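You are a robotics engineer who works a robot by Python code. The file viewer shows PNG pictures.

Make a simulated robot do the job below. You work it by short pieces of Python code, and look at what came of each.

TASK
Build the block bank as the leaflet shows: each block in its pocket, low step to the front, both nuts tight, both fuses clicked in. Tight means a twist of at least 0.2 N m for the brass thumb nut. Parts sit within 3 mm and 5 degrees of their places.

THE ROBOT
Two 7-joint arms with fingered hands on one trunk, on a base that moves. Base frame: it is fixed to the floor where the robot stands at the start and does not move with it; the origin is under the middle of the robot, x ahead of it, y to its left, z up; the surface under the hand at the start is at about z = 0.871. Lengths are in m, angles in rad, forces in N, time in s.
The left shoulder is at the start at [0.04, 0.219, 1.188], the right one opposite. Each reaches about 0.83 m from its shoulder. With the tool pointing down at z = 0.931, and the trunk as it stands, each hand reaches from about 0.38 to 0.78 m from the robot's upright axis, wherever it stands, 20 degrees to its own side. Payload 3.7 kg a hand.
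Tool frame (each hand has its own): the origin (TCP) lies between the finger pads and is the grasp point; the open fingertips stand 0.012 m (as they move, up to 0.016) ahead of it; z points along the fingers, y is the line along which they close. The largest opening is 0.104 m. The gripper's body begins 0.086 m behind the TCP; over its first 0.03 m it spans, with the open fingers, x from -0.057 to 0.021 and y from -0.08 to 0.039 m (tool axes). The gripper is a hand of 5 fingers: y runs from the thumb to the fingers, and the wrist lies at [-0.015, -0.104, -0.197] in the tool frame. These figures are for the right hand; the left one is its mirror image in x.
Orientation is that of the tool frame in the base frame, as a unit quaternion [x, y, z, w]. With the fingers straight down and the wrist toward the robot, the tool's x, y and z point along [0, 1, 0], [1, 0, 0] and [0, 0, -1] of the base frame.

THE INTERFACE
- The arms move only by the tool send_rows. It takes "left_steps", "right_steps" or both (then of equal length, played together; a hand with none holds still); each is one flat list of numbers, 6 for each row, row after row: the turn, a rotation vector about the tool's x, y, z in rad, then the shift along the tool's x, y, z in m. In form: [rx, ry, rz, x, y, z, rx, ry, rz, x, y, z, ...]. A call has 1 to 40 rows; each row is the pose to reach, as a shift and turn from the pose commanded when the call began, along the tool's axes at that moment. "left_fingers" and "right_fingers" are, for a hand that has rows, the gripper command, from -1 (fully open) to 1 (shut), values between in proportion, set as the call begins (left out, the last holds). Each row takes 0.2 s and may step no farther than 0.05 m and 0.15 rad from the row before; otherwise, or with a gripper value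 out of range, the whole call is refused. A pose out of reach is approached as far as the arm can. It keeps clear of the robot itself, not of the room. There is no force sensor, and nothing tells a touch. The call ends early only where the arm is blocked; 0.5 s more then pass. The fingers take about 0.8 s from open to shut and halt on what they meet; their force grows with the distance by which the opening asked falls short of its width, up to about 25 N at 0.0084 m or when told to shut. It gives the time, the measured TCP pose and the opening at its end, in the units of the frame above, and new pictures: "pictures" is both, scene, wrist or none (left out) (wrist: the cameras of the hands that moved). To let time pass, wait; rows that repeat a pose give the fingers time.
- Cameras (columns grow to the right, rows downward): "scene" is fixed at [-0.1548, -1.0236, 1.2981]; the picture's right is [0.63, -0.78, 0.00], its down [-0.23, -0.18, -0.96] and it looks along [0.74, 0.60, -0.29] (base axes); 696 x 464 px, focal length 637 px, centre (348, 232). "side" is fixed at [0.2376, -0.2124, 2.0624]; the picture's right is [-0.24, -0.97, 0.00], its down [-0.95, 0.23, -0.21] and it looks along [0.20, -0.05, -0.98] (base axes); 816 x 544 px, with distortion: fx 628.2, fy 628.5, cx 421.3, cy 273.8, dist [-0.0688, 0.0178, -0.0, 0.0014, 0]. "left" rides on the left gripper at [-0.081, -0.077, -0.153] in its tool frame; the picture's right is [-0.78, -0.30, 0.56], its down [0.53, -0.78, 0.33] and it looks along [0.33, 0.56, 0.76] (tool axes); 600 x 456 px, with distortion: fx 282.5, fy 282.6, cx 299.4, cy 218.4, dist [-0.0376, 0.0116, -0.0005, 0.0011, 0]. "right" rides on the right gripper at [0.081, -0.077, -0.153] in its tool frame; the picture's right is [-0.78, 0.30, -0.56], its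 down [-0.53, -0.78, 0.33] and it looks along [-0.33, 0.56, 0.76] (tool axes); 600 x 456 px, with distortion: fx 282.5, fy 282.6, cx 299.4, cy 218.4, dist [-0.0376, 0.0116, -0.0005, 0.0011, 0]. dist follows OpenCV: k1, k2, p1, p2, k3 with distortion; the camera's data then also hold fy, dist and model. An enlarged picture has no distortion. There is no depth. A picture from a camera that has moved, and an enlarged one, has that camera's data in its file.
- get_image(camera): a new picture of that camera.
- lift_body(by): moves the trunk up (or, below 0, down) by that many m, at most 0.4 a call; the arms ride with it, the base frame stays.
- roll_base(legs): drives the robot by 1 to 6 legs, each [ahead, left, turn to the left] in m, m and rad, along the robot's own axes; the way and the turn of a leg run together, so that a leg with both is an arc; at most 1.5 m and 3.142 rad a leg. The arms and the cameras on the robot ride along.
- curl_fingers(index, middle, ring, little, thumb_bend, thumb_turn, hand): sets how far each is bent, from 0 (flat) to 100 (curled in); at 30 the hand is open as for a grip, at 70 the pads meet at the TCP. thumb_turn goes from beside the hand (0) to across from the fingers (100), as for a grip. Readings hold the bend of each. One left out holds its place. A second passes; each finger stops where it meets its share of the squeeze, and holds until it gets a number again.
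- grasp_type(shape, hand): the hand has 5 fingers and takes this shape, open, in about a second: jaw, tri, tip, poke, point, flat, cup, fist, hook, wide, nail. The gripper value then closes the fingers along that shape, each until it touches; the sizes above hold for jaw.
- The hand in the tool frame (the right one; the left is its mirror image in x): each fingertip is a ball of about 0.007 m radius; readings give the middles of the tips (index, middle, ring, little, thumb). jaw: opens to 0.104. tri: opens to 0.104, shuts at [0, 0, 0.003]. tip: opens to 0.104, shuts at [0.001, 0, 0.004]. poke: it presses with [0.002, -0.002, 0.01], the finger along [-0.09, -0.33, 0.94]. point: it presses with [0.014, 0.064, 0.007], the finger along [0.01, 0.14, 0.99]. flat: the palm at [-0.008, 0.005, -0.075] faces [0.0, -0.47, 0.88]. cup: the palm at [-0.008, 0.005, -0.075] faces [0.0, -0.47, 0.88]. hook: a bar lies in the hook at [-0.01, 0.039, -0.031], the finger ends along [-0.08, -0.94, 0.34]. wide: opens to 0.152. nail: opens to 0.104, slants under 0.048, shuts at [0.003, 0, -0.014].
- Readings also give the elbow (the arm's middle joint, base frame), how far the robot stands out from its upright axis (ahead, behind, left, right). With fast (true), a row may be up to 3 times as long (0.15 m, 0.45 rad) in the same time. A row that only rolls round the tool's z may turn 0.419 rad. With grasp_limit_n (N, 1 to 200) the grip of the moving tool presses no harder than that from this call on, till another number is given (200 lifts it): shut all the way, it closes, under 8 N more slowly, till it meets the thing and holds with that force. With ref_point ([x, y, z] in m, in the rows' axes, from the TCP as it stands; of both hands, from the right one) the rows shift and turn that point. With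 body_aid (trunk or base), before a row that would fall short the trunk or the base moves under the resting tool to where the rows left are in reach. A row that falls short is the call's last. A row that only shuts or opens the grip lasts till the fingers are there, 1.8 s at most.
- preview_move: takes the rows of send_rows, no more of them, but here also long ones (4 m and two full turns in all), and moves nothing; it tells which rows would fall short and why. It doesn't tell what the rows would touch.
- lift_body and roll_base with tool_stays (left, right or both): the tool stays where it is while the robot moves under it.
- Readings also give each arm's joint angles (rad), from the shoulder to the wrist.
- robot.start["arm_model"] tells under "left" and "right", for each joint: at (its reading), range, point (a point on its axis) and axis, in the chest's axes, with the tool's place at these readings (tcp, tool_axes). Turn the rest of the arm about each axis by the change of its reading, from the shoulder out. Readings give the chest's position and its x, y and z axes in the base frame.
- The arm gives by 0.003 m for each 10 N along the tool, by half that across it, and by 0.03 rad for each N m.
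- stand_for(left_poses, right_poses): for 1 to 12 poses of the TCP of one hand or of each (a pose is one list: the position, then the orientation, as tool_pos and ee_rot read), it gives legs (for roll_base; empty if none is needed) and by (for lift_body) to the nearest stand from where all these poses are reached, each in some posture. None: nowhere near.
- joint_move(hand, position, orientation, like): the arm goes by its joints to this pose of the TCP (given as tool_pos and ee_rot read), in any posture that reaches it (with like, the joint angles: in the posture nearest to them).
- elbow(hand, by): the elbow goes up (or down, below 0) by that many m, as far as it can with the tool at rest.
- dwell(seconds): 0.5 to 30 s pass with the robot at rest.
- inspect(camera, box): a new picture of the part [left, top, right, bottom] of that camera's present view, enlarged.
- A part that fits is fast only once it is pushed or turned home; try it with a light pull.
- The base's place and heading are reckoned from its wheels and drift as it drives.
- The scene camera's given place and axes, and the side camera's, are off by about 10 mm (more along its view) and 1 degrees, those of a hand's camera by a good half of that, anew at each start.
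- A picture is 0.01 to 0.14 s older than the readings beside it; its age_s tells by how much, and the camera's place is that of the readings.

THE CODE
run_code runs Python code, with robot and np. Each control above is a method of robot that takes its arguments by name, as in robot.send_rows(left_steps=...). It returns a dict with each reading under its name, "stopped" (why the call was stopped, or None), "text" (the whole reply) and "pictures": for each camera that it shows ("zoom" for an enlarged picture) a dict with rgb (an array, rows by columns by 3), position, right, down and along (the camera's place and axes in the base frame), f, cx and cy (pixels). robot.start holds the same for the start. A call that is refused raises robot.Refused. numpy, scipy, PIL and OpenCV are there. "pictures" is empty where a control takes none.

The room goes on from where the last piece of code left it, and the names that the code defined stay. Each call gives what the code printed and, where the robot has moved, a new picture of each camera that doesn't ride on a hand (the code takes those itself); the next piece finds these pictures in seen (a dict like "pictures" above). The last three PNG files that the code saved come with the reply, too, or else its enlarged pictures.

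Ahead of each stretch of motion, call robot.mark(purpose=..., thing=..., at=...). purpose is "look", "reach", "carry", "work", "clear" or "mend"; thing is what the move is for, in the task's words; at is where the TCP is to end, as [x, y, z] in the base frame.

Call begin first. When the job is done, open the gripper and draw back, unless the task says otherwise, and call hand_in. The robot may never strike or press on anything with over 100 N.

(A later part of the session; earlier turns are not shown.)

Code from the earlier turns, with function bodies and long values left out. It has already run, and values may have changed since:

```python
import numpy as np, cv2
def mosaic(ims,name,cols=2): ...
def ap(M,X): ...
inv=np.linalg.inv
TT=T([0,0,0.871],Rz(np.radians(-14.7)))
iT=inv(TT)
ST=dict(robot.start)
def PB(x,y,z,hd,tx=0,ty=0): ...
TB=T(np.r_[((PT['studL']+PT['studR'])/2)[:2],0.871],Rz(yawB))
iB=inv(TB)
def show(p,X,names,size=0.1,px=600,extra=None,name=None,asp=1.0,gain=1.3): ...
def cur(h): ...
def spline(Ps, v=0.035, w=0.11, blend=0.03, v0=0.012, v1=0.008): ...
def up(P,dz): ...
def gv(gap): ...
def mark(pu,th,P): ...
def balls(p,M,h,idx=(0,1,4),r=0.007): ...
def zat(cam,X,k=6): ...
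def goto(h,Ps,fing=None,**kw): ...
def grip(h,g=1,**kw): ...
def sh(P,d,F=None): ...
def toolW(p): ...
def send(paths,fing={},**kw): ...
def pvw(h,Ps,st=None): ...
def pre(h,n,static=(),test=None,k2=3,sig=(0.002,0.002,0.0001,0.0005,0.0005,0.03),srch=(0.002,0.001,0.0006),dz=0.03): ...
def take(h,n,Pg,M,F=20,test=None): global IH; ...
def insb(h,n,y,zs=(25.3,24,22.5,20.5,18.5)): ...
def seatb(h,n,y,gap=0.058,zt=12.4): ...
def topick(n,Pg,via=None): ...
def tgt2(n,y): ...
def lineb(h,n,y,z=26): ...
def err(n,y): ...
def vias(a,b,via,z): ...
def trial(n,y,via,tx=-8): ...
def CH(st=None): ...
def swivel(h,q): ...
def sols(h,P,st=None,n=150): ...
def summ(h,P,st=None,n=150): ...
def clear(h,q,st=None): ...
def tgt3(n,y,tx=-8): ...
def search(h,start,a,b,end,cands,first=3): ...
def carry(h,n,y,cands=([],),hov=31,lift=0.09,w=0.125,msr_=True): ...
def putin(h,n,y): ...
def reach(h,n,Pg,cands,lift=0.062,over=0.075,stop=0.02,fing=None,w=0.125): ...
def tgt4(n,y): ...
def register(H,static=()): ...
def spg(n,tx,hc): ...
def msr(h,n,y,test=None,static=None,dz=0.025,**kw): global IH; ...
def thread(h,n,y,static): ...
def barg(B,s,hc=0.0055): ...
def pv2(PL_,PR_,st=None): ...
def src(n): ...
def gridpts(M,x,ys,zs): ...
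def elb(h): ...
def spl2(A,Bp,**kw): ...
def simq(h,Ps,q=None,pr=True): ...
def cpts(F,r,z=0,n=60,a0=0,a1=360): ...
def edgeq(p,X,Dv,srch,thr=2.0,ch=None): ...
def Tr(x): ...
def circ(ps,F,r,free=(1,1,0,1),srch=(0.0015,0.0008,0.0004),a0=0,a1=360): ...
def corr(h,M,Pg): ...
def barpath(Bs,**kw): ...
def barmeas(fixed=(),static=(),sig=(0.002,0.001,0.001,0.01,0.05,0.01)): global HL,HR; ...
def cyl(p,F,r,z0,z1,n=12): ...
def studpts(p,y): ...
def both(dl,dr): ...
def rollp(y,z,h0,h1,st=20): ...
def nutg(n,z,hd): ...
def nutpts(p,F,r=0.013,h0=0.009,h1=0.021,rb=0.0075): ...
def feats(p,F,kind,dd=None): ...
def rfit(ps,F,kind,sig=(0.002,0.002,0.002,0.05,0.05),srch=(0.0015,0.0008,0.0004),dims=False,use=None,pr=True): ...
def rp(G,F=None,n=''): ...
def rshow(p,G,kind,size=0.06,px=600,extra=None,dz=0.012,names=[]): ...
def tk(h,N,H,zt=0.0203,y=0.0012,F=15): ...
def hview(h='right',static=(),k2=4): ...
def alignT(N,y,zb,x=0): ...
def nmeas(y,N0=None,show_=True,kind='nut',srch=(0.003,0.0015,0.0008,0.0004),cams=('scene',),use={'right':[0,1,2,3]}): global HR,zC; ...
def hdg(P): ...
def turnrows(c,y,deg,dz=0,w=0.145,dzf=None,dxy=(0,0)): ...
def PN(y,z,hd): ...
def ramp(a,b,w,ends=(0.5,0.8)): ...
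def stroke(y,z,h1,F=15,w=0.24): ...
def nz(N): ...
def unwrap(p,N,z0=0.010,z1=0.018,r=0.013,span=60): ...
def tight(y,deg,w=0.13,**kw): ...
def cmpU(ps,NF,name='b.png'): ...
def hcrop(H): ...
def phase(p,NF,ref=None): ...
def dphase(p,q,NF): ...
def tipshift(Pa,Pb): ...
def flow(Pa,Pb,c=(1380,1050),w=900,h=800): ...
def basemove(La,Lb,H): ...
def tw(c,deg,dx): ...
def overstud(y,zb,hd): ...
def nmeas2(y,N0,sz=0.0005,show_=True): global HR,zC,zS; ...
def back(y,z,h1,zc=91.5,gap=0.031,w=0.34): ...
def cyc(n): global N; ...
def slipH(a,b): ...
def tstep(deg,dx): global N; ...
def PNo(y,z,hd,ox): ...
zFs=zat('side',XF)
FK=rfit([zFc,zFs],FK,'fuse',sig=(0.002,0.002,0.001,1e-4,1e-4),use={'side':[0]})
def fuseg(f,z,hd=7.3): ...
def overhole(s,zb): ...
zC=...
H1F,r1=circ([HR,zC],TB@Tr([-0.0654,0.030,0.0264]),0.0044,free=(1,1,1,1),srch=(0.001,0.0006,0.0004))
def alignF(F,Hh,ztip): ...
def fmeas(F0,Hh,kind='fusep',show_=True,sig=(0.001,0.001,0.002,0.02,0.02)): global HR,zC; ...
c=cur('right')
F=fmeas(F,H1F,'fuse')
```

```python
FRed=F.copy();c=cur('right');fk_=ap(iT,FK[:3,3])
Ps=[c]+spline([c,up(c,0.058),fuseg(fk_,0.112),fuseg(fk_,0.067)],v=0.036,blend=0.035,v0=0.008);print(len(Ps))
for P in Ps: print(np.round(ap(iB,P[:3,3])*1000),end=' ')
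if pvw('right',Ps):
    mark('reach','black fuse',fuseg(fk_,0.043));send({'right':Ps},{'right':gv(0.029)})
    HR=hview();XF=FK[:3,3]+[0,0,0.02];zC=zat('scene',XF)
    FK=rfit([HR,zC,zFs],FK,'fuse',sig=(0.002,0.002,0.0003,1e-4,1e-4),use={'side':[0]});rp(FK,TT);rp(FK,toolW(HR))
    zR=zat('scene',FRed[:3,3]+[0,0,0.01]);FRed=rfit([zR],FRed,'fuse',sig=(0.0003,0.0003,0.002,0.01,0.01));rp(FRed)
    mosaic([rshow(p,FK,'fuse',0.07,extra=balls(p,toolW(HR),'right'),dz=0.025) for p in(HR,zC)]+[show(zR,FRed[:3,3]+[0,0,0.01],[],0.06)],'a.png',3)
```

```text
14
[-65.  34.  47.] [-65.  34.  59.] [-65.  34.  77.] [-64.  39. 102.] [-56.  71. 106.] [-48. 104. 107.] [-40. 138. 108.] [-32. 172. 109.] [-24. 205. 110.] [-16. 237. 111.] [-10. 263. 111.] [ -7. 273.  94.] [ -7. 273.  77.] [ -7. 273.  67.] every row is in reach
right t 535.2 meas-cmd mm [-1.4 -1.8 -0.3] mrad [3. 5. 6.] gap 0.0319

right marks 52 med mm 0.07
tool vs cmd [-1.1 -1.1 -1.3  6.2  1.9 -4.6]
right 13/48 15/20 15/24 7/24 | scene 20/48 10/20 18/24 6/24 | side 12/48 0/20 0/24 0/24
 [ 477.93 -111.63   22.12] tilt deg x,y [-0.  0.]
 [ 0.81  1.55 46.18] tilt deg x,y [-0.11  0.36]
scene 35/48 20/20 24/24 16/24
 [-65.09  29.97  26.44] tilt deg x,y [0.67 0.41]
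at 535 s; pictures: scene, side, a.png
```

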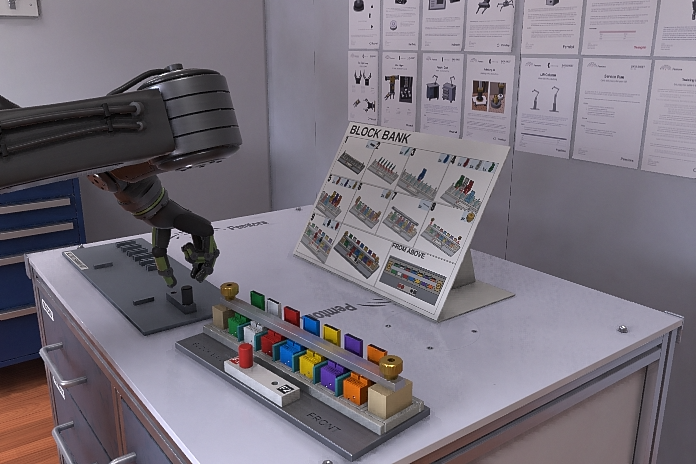

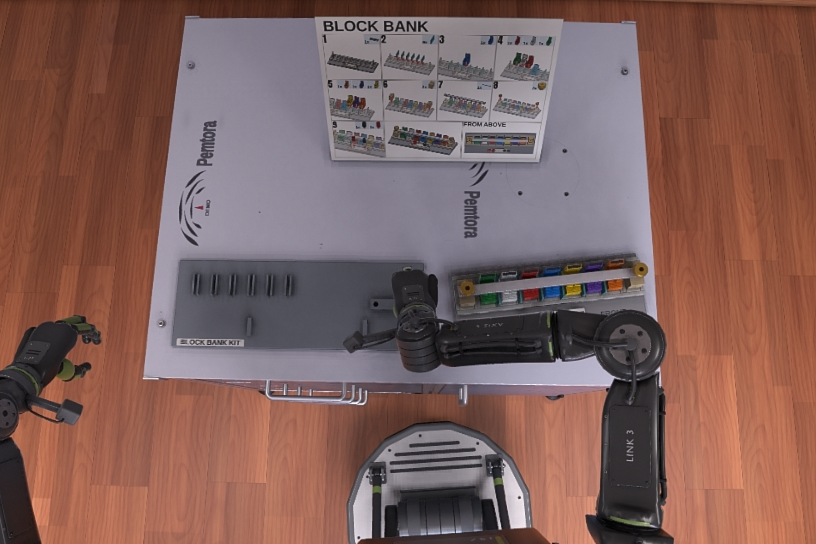

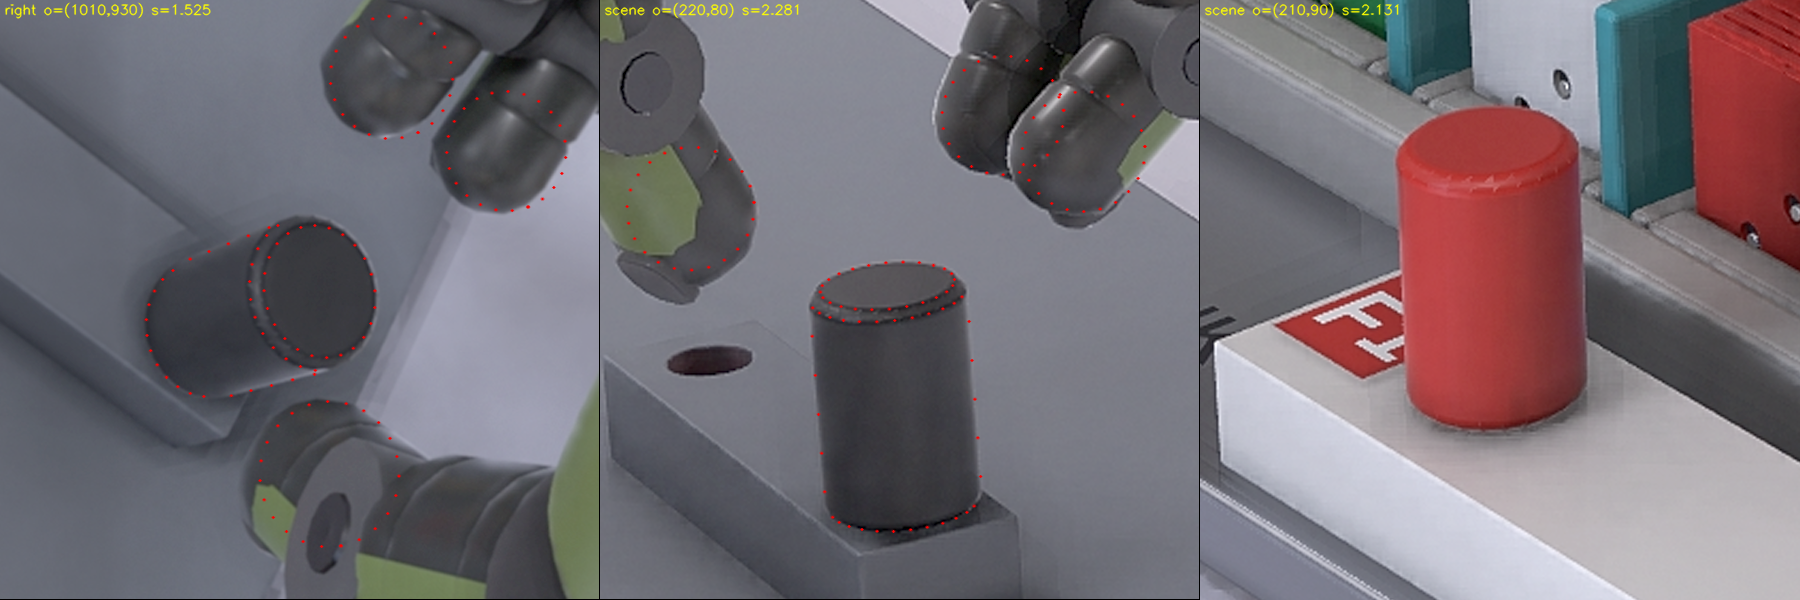

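```python
d=ap(inv(toolW(HR)),FK[:3,3])-[0.0005,0.0003,0.0208];goto('right',[cur('right')@Tr(d)]);grip('right',1,grasp_limit_n=15);print(ST['right_fingertips'])
HR=hview();zC=zat('scene',XF)
FK=rfit([HR,zC],FK,'fuse',sig=(0.001,0.001,0.001,0.03,0.03));rp(FK,TT);rp(FK,toolW(HR))
mosaic([rshow(p,FK,'fuse',0.06,dz=0.015,extra=balls(p,toolW(HR),'right')) for p in(HR,zC)],'a.png',3)
zHc=zat('scene',ap(TB,[-0.0653,-0.03,0.026]))
H2F,r2=circ([zHc],TB@Tr([-0.0653,-0.030,0.02587]),0.0044,free=(1,1,0,1),srch=(0.001,0.0006,0.0004));print('hole',np.round(ap(iB,H2F[:3,3])*1000,2))
```

```text
right t 535.9 meas-cmd mm [-0.5 -1.4  1.2] mrad [3. 5. 3.] gap 0.0319
right t 537.4 meas-cmd mm [-0.2 -1.4  1.3] mrad [3. 5. 3.] gap 0.0114
[[0.008, 0.0107, 0.0045], [-0.0097, 0.0093, 0.0039], [-0.0249, -0.0075, -0.0558], [-0.0359, -0.0081, -0.0634], [0.0, -0.0161, 0.0037]]

right marks 44 med mm 0.05
tool vs cmd [-1.7 -1.1 -1.3  5.7  2.4 -4.1]
right 14/48 13/20 19/24 7/24 | scene 26/48 2/20 17/24 11/24
 [ 476.48 -111.24   22.56] tilt deg x,y [-1.77  0.46]
 [ 1.77 -1.2  20.34] tilt deg x,y [-0.83  2.02]
circ [-0.07 -0.11  0.    0.03] r 4.43 in 60 60
hole [-65.37 -30.11  25.87]
at 537 s; pictures: scene, side, a.png
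```

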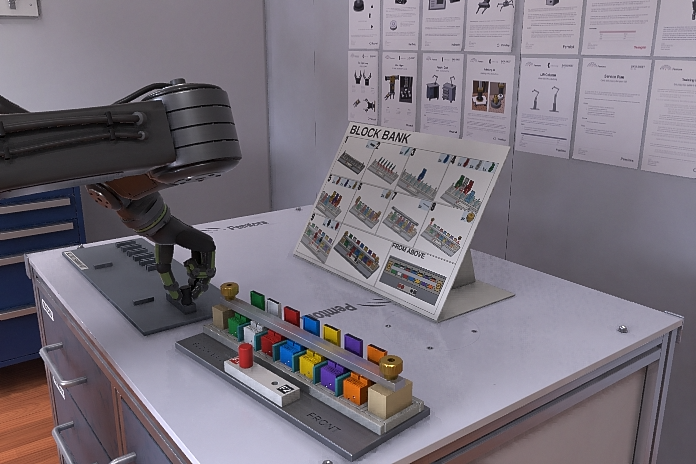

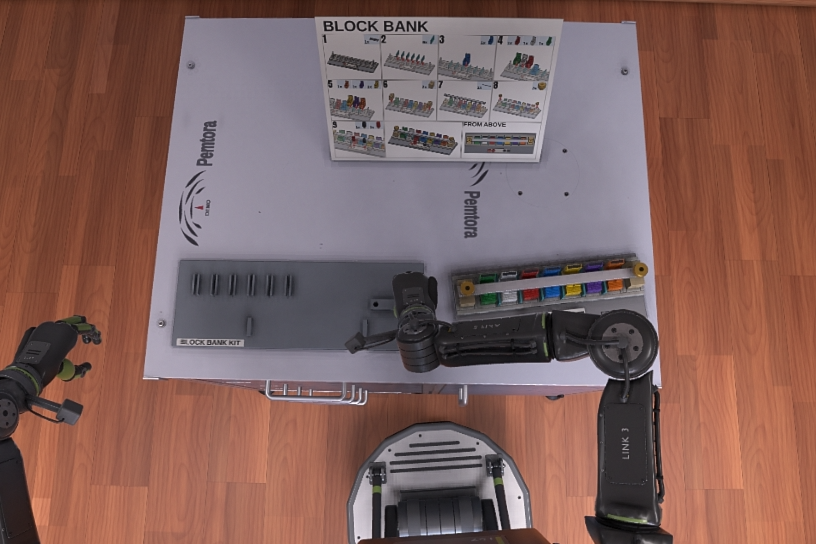

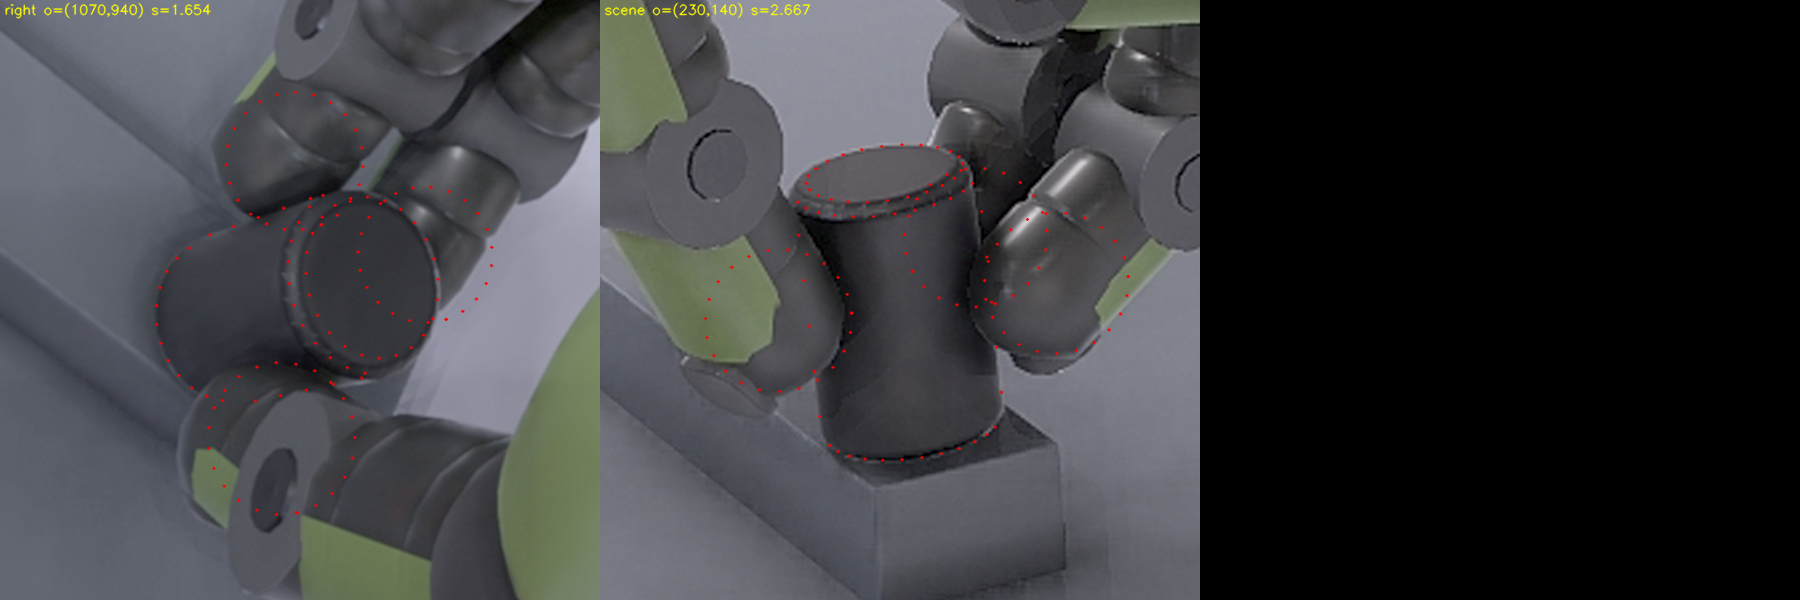

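```python
IH=inv(toolW(HR))@FK;c=cur('right')
def overhole2(zb): return PB(-0.0653,-0.0301,zb/1000+0.0203,0)@Tr([0.0003,0.0005,0])
Ps=[up(c,0.003),up(c,0.009)]+spline([up(c,0.009),up(c,0.068),overhole2(88),overhole2(41)],v=0.036,blend=0.035,v0=0.008,v1=0.006);print(len(Ps))
for P in Ps: print(np.round(ap(iB,P[:3,3])*1000),end=' ')
if pvw('right',Ps):
    mark('carry','black fuse',overhole2(26.3));send({'right':Ps})
    print(elb('right'),np.round(ST['right_joint angles'],2),ST['right_fingertips'])
    F=fmeas(cur('right')@Tr([-0.0015,-0.0003,-0.0013])@IH,H2F,sig=(0.002,0.002,0.002,0.03,0.03))
```

```text
17
[ -6. 273.  45.] [ -6. 273.  51.] [ -6. 273.  62.] [ -6. 273.  81.] [ -7. 268. 107.] [-14. 235. 109.] [-20. 201. 109.] [-27. 166. 109.] [-34. 132. 109.] [-40.  98. 109.] [-47.  63. 109.] [-53.  29. 109.] [-59.  -2. 108.] [-64. -26. 104.] [-65. -30.  84.] [-65. -30.  70.] [-65. -30.  61.] every row is in reach
right t 541.3 meas-cmd mm [-2.1 -1.9 -0.4] mrad [3. 5. 3.] gap 0.0101
[ 0.209 -0.69   0.335] [ 1.79  1.2  -2.04  2.21  0.85 -1.    1.22] [[0.0093, 0.0117, 0.0036], [-0.0088, 0.0075, 0.0036], [-0.0252, -0.0034, -0.066], [-0.0371, -0.0059, -0.0713], [0.0015, -0.015, 0.0028]]
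right/pl3:25/33 right/pl4:23/26 right/pl5:10/25 right/pl6:39/44 right/gr:119/144 right/wh:111/141 right/re:95/101 right/bl:126/144 right/ye:57/84 right/pu:31/43 right/or:4/9 right/spA:0/3 right/spB:57/64 right/bar:46/58
right marks 24 med mm 0.04
tool vs cmd [-2.4 -1.8 -0.7  6.2  2.4 -4.7]
right 9/48 5/20 19/24 8/24 0/20 0/24 | scene 32/48 7/20 23/24 15/24 20/20 24/24
board [-67.37 -29.13  41.7 ] tilt deg x,y [-0.98 -0.96]
tool [ 3.02 -0.67 20.33] tilt deg x,y [0.82 1.34]
tip - hole [-1.8   1.19  3.83] body over block 15.83
at 541 s; pictures: scene, side, a.png
```

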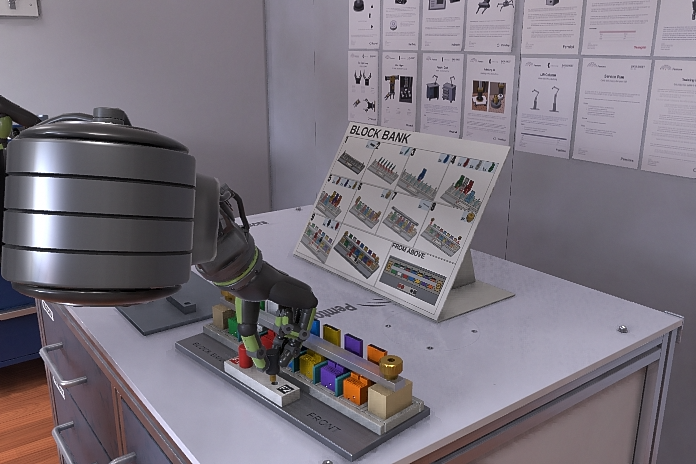

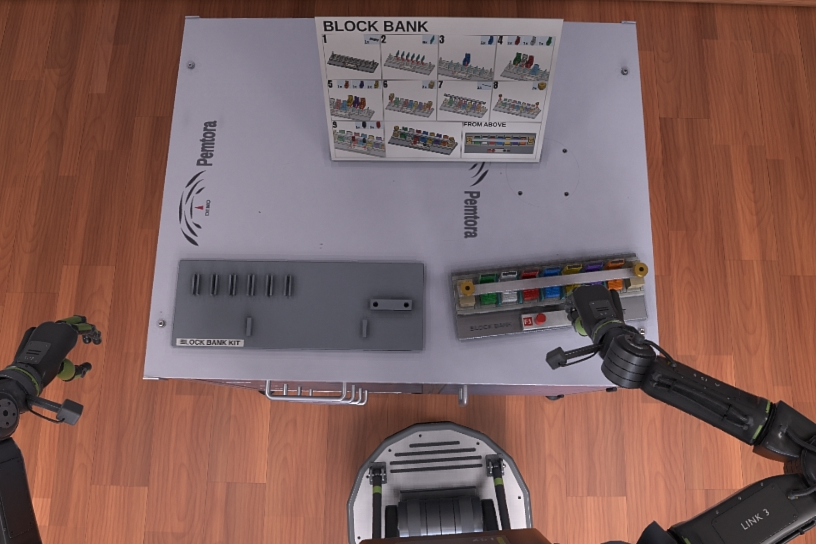

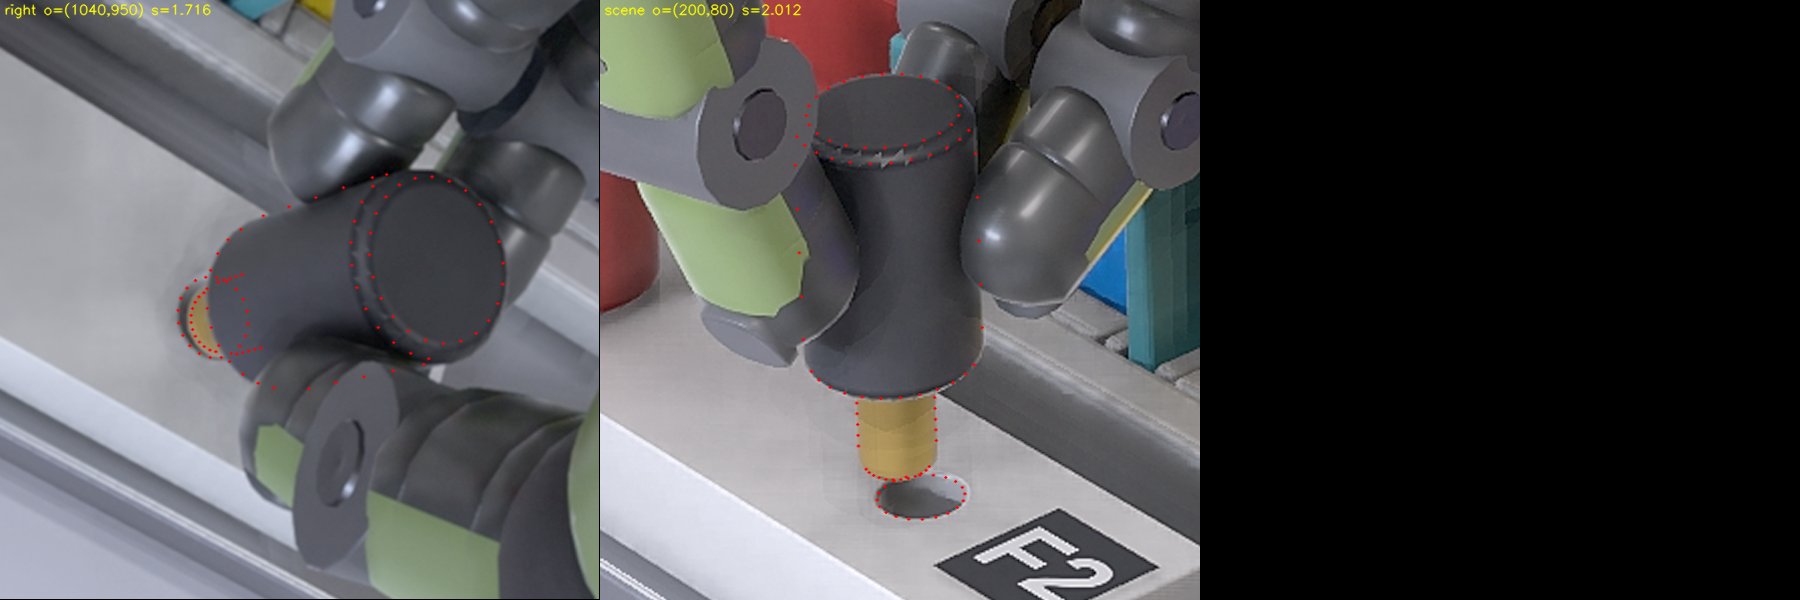

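```python
c=cur('right');D=alignF(F,H2F,1.3);A=sh(D@c,(0,-0.2,0))
send({'right':[up(A,0.001),A]})
F=fmeas(D@F,H2F)
```

```text
right t 542.3 meas-cmd mm [ 0.1 -1.2 -0.2] mrad [ 7. -0.  3.] gap 0.0101
right/pl3:22/31 right/pl4:22/25 right/pl5:11/26 right/pl6:40/42 right/gr:118/145 right/wh:110/141 right/re:98/103 right/bl:127/144 right/ye:56/88 right/pu:25/39 right/or:3/13 right/spA:0/4 right/spB:58/65 right/bar:43/57
right marks 22 med mm 0.03
tool vs cmd [-2.3 -1.  -0.7  1.7  7.1 -4.6]
right 13/48 11/20 16/24 11/24 0/20 0/24 | scene 32/48 5/20 23/24 16/24 20/20 24/24
board [-64.86 -30.29  39.26] tilt deg x,y [-0.77 -0.3 ]
tool [ 2.88 -0.98 20.21] tilt deg x,y [0.56 1.56]
tip - hole [ 0.68 -0.11  1.39] body over block 13.39
at 542 s; pictures: scene, side, a.png
```

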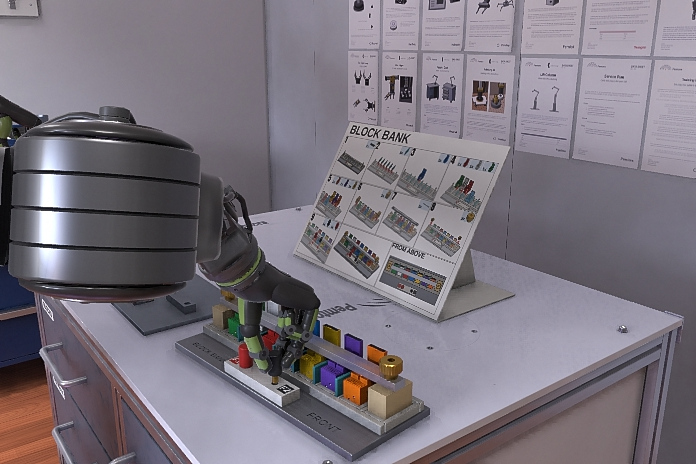

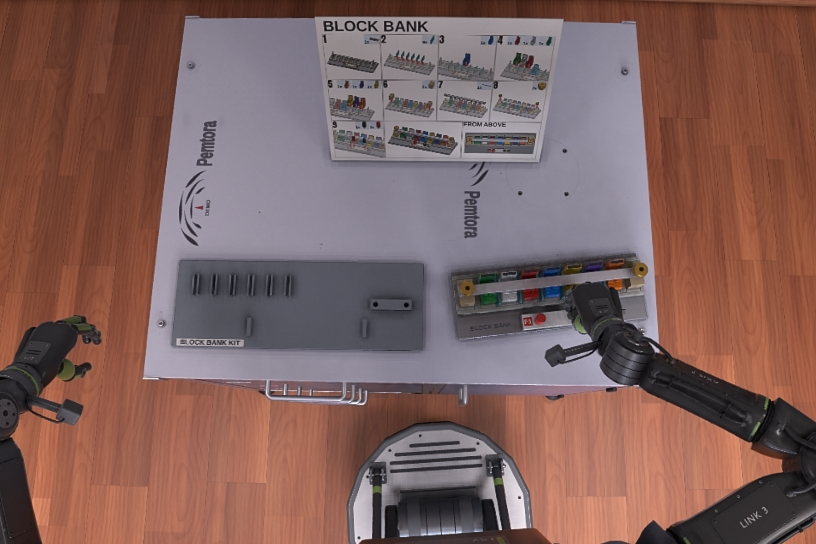

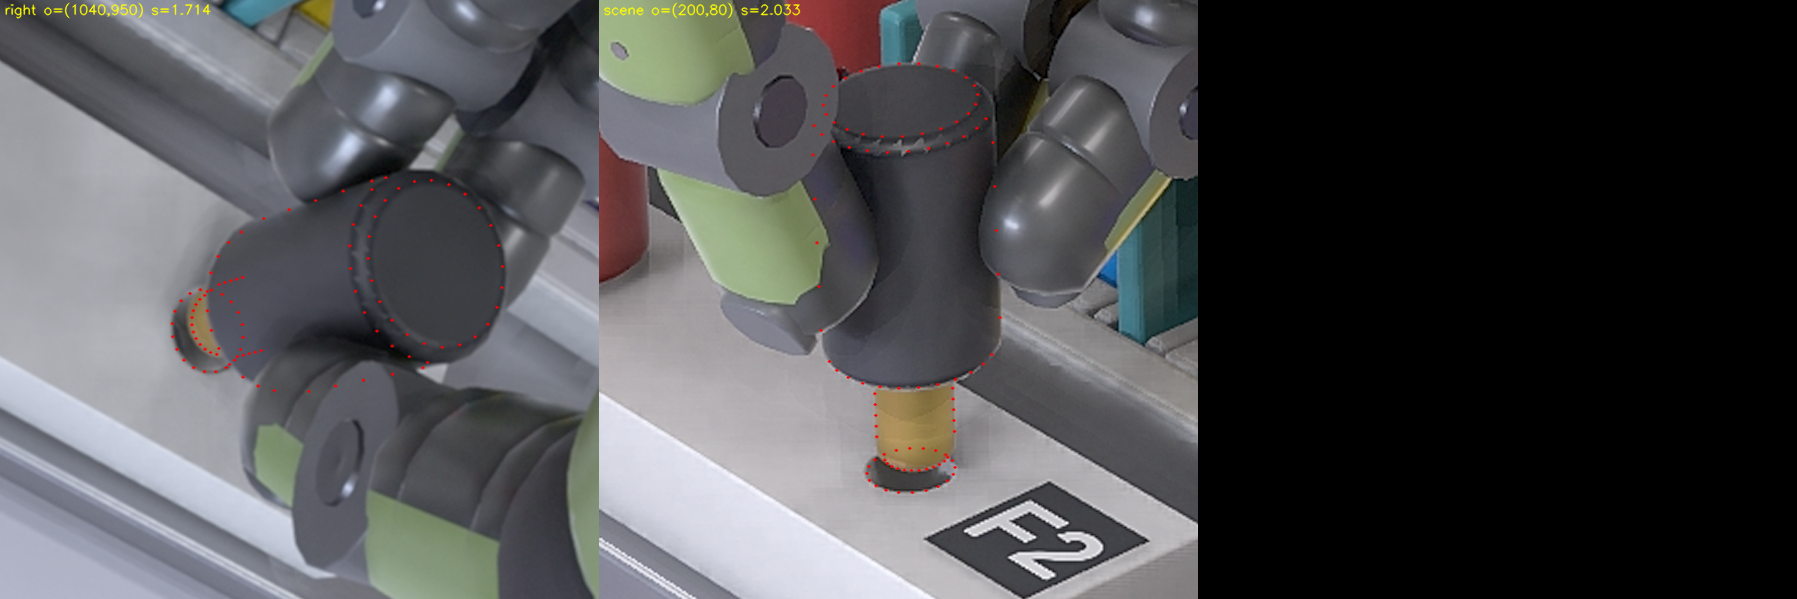

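```python
c=cur('right');A=sh(c,(-0.5,0.1,-0.8))
send({'right':[A,up(A,-0.002),up(A,-0.0045),up(A,-0.007)]})
F=fmeas(sh(F,(-0.5,0.1,-5.5)),H2F,'fuse',sig=(0.001,0.001,0.003,0.02,0.02))
```

```text
right t 543.5 meas-cmd mm [-0.8 -1.5  2.8] mrad [ 7. -0.  3.] gap 0.0102
right/pl3:18/22 right/pl4:23/26 right/pl5:31/46 right/pl6:42/44 right/gr:112/136 right/wh:110/142 right/re:106/109 right/bl:127/144 right/ye:51/82 right/pu:26/31 right/or:2/9 right/spA:3/6 right/spB:51/57 right/bar:45/55
right marks 22 med mm 0.04
tool vs cmd [-1.8 -0.7 -3.  -0.5  7.1 -4.9]
right 28/48 10/20 11/24 9/24 | scene 28/48 5/20 20/24 17/24
board [-65.3  -30.16  34.3 ] tilt deg x,y [0.11 0.  ]
tool [ 2.39 -1.26 19.68] tilt deg x,y [0.26 0.55]
tip - hole [ 0.05 -0.04 -3.57] body over block 8.43
at 543 s; pictures: scene, side, a.png
```

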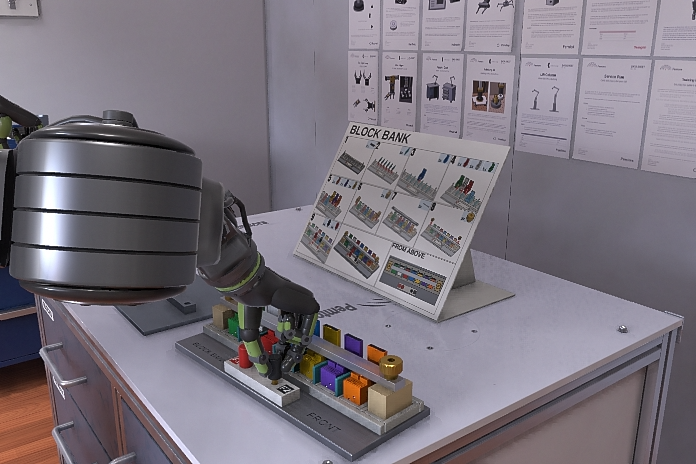

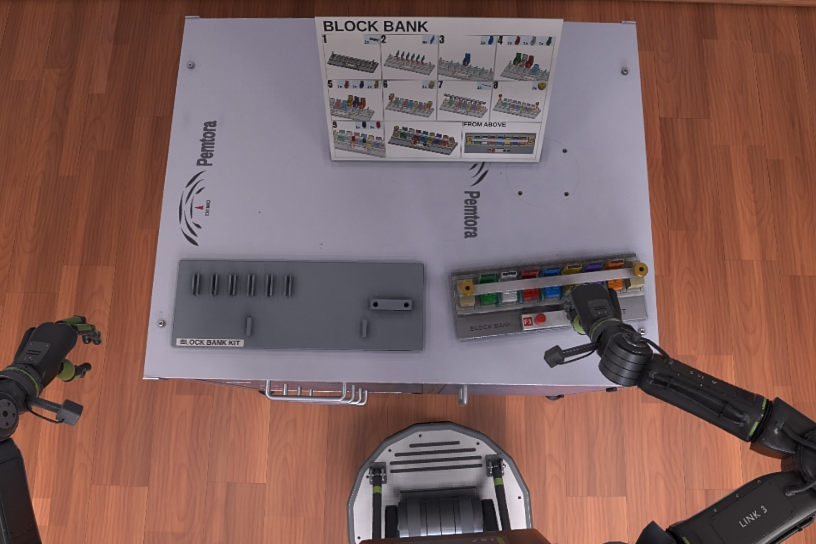

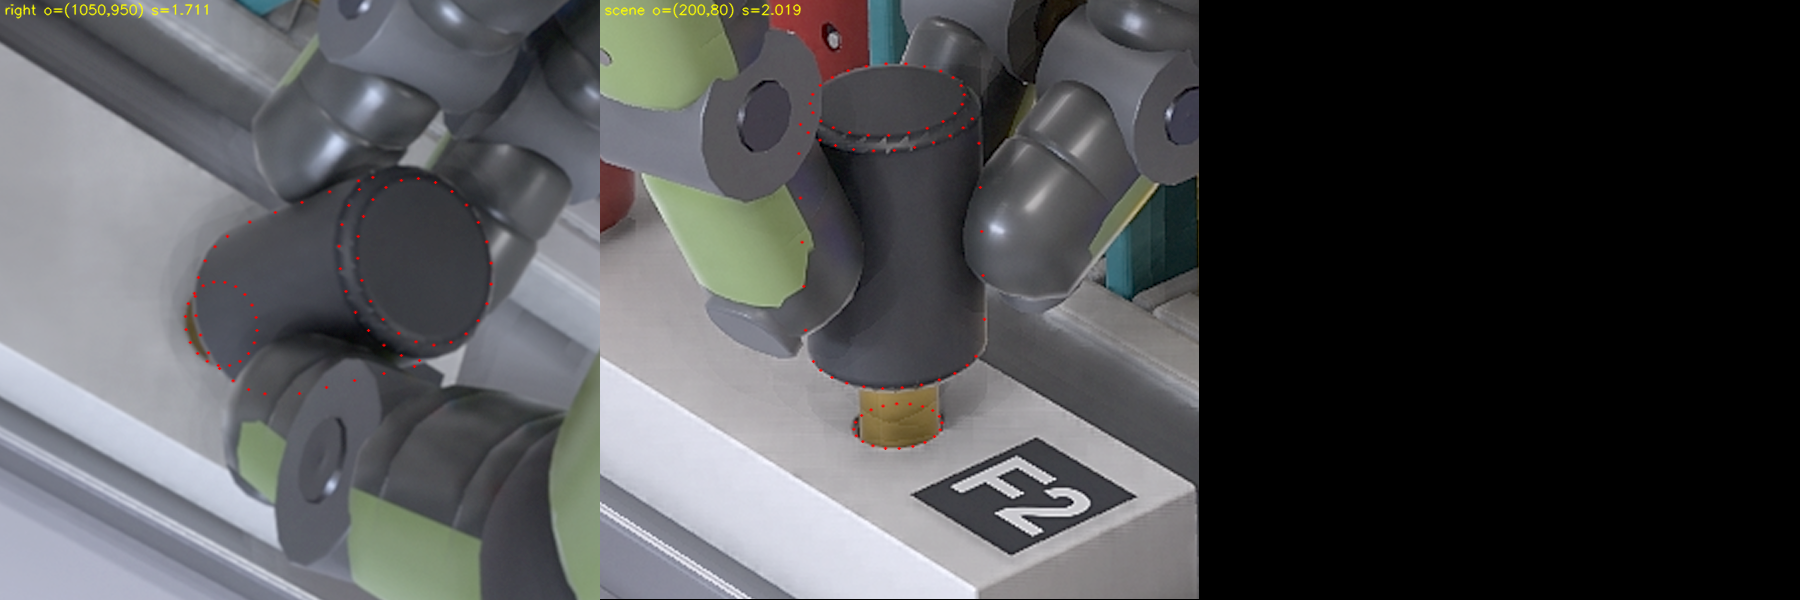

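```python
c=cur('right');mark('work','black fuse',up(c,-0.0143))
send({'right':[up(c,-d/1000) for d in(1.5,4,6.5,9,11.2,13,14.3)]},{'right':1},grasp_limit_n=20)
F=fmeas(sh(F,(0,0,-8)),H2F,'fuse',sig=(0.001,0.001,0.003,0.02,0.02))
```

```text
right t 545.2 meas-cmd mm [ 0.5 -4.   8.2] mrad [ -7. -12.   1.] gap 0.0069
right/pl1:0/1 right/pl2:13/16 right/pl3:12/20 right/pl4:26/28 right/pl5:11/24 right/pl6:41/44 right/gr:100/117 right/wh:109/138 right/re:104/106 right/bl:125/143 right/ye:48/89 right/pu:33/40 right/or:3/8 right/spB:37/38 right/bar:40/50
right marks 19 med mm 0.04
tool vs cmd [-3.9  0.7 -9.3 -7.  -3.5 -0.5]
right 21/48 9/20 19/24 10/24 | scene 24/48 5/20 24/24 5/24
board [-64.59 -30.08  26.46] tilt deg x,y [ 1.27 -0.71]
tool [ 4.7  -2.19 19.44] tilt deg x,y [ 1.59 -0.98]
tip - hole [  0.52   0.18 -11.4 ] body over block 0.59
at 545 s; pictures: scene, side, a.png
```

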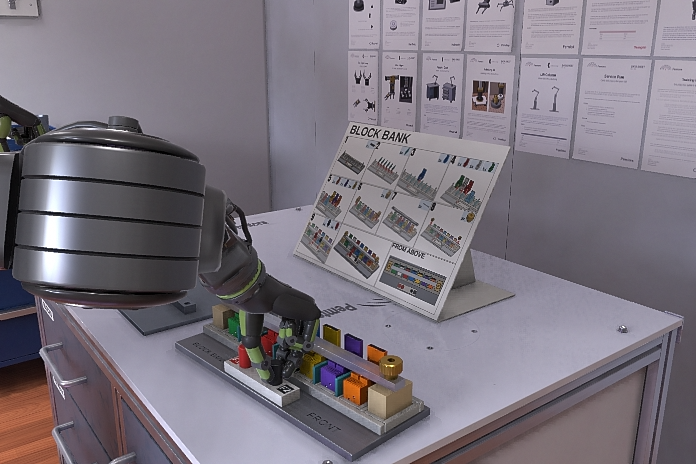

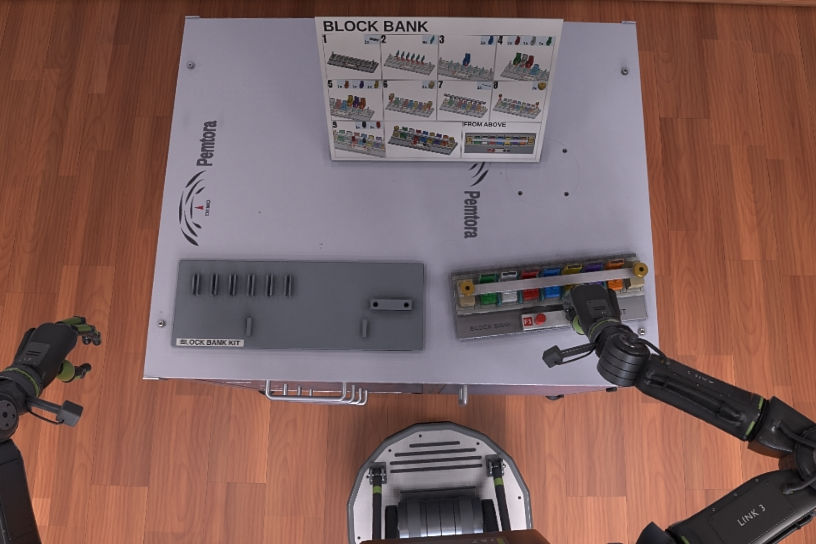

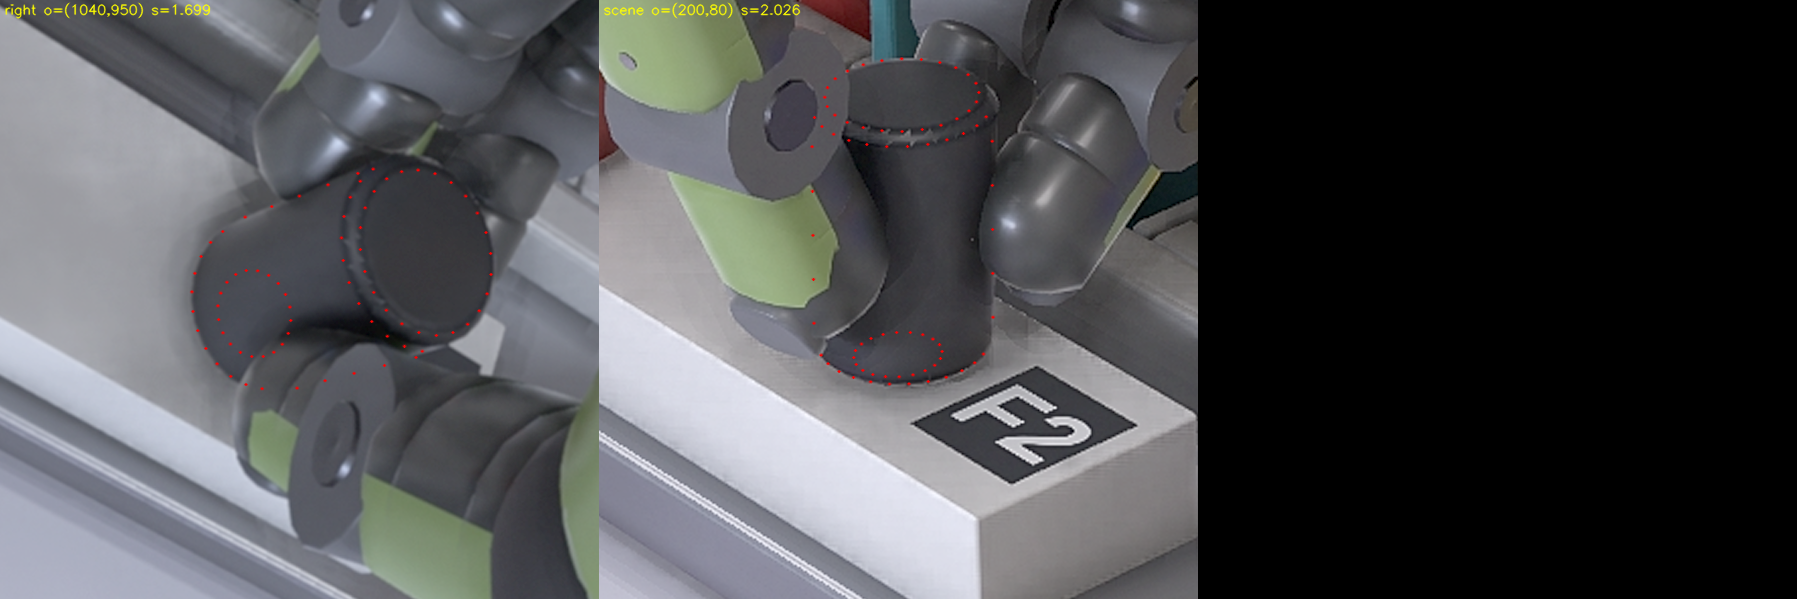

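```python
for n in ['fmeas','sh','send','goto','mark','chk','rfit','grip','cur','up','gv','hview']:
    try:
        print(src(n))
    except Exception as e:
        print(n,e)
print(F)
print(cur('right'))
```

```text
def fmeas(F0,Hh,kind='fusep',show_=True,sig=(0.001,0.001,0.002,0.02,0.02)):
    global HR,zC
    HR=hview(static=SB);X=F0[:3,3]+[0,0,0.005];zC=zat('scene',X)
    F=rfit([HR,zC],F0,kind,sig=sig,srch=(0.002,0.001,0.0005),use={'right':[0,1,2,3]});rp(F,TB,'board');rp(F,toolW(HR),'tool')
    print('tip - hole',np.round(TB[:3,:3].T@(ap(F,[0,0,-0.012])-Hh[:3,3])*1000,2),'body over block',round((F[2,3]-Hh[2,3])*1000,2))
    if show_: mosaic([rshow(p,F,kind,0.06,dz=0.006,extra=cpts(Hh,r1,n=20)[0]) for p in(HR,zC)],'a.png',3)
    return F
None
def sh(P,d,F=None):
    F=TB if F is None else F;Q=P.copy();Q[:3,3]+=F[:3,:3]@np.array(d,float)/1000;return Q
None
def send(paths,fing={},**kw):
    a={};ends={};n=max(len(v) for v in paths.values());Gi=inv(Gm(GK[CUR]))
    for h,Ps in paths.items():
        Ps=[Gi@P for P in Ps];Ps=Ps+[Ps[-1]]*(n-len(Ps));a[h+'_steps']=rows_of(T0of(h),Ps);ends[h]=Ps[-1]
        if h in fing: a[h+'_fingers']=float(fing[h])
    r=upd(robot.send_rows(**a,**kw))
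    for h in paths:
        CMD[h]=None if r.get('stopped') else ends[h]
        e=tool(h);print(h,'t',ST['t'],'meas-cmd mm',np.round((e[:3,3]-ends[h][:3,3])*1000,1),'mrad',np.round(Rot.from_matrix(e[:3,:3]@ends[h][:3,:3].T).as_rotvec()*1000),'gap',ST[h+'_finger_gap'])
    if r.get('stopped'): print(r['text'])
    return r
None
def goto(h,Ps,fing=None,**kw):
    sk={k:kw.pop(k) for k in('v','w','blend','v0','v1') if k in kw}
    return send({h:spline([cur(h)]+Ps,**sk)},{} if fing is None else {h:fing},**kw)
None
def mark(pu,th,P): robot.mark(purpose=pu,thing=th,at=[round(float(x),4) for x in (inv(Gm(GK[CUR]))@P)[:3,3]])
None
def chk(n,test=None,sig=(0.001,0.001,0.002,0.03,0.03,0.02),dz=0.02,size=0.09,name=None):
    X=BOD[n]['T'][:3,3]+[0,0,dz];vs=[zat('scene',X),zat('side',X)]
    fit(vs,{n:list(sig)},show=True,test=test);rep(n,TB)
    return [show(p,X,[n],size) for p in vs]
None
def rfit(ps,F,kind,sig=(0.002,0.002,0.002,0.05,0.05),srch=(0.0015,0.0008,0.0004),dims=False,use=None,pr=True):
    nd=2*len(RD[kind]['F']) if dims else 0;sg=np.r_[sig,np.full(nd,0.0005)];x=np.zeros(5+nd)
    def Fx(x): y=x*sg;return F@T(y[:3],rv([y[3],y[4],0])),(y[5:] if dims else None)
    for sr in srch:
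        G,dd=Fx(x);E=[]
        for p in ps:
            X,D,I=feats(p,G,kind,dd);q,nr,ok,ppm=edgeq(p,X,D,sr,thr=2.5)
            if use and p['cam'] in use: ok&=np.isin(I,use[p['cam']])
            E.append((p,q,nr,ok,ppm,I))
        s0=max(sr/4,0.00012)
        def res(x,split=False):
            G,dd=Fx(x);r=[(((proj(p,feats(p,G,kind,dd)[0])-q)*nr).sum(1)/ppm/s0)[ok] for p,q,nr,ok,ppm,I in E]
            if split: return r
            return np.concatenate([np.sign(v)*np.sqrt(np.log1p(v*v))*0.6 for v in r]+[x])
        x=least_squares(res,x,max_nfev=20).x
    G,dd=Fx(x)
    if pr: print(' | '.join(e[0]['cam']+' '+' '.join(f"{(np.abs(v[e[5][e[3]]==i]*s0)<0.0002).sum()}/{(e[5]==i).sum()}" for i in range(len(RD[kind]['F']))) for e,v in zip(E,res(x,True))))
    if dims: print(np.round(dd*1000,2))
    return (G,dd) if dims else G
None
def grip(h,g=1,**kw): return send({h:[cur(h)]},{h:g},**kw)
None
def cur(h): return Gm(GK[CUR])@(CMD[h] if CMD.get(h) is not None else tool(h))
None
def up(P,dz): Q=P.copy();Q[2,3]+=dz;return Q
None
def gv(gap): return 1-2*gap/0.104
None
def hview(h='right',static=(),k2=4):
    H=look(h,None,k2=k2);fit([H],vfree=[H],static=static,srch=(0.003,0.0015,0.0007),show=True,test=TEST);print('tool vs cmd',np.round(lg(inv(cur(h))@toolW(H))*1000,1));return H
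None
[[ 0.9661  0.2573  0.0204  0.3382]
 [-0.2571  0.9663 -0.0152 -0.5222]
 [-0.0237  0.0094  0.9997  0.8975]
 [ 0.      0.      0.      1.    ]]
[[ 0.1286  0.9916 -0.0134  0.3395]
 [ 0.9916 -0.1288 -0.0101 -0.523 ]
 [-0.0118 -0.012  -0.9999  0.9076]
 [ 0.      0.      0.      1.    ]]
at 545 s; pictures: none, as the robot has not moved
```

```python
P=sh(cur('right'),(-0.7,1.5,-1.7))
mark('work','black fuse',P)
send({'right':[Tr(cur('right'),P,0.5) if False else sh(cur('right'),(-0.35,0.75,-0.85)),P]})
F=fmeas(F,H2F,'fuse')
```

```text
right t 545.7 meas-cmd mm [ 1.  -5.3  9.7] mrad [ -8. -14.  -2.] gap 0.007
right/pl2:14/16 right/pl3:11/21 right/pl4:23/25 right/pl5:31/46 right/pl6:40/43 right/gr:99/118 right/wh:108/139 right/re:96/101 right/bl:125/143 right/ye:45/82 right/pu:32/39 right/or:3/7 right/spA:0/1 right/spB:37/38 right/bar:41/52
right marks 20 med mm 0.05
tool vs cmd [ -5.1   1.5 -10.7 -12.2  -5.    0.8]
right 21/48 9/20 19/24 9/24 | scene 18/48 7/20 24/24 2/24
board [-64.72 -29.98  26.37] tilt deg x,y [ 1.42 -0.5 ]
tool [ 4.53 -2.55 19.28] tilt deg x,y [ 1.46 -1.44]
tip - hole [  0.35   0.24 -11.5 ] body over block 0.5
at 546 s; pictures: scene, side, a.png
```

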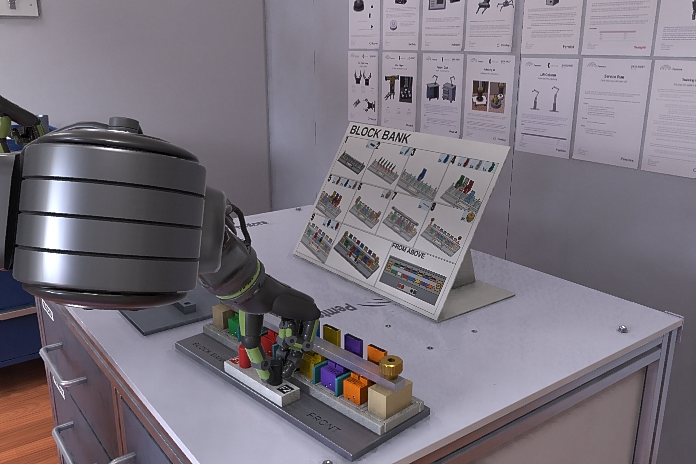

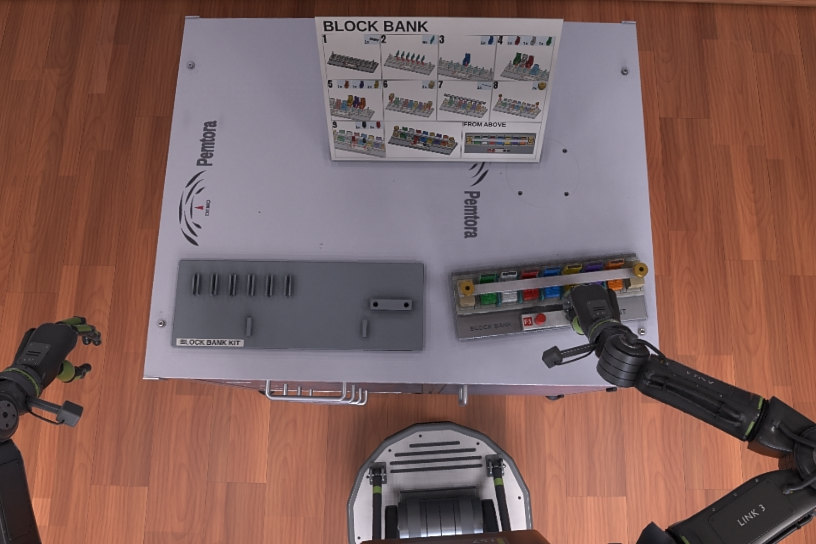

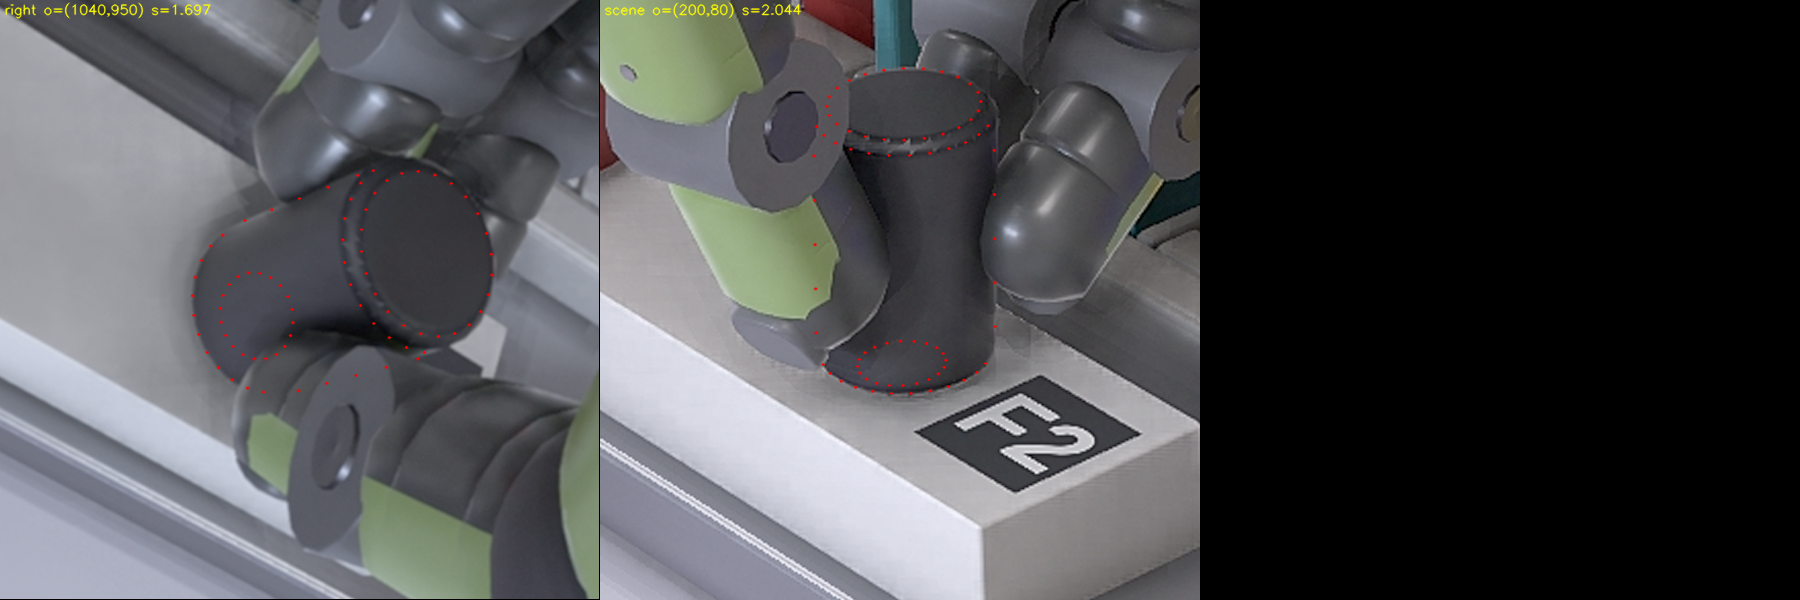

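```python
P0=cur('right');P=sh(P0,(-0.3,-2.2,12.2))
mark('work','black fuse',P)
send({'right':[sh(P0,np.array((-0.3,-2.2,12.2))*k) for k in (0.35,0.65,0.87,1)]})
F=fmeas(F,H2F,'fuse')
```

```text
right t 547.0 meas-cmd mm [-0.9 -0.8 -0.5] mrad [ 1. -0.  3.] gap 0.0056
right/pl1:0/1 right/pl3:16/28 right/pl4:26/28 right/pl5:33/47 right/pl6:38/40 right/gr:100/119 right/wh:110/141 right/re:95/100 right/bl:126/144 right/ye:55/87 right/pu:11/25 right/or:0/3 right/spB:41/41 right/bar:41/47
right marks 19 med mm 0.04
tool vs cmd [-1.3 -1.2  0.3  2.3  1.2 -2.3]
right 16/48 7/20 20/24 14/24 | scene 29/48 0/20 21/24 5/24
board [-64.92 -29.79  26.29] tilt deg x,y [ 2.92 -0.17]
tool [ 3.1   0.71 20.57] tilt deg x,y [ 0.77 -2.1 ]
tip - hole [ -0.16   0.36 -11.57] body over block 0.42
at 547 s; pictures: scene, side, a.png
```

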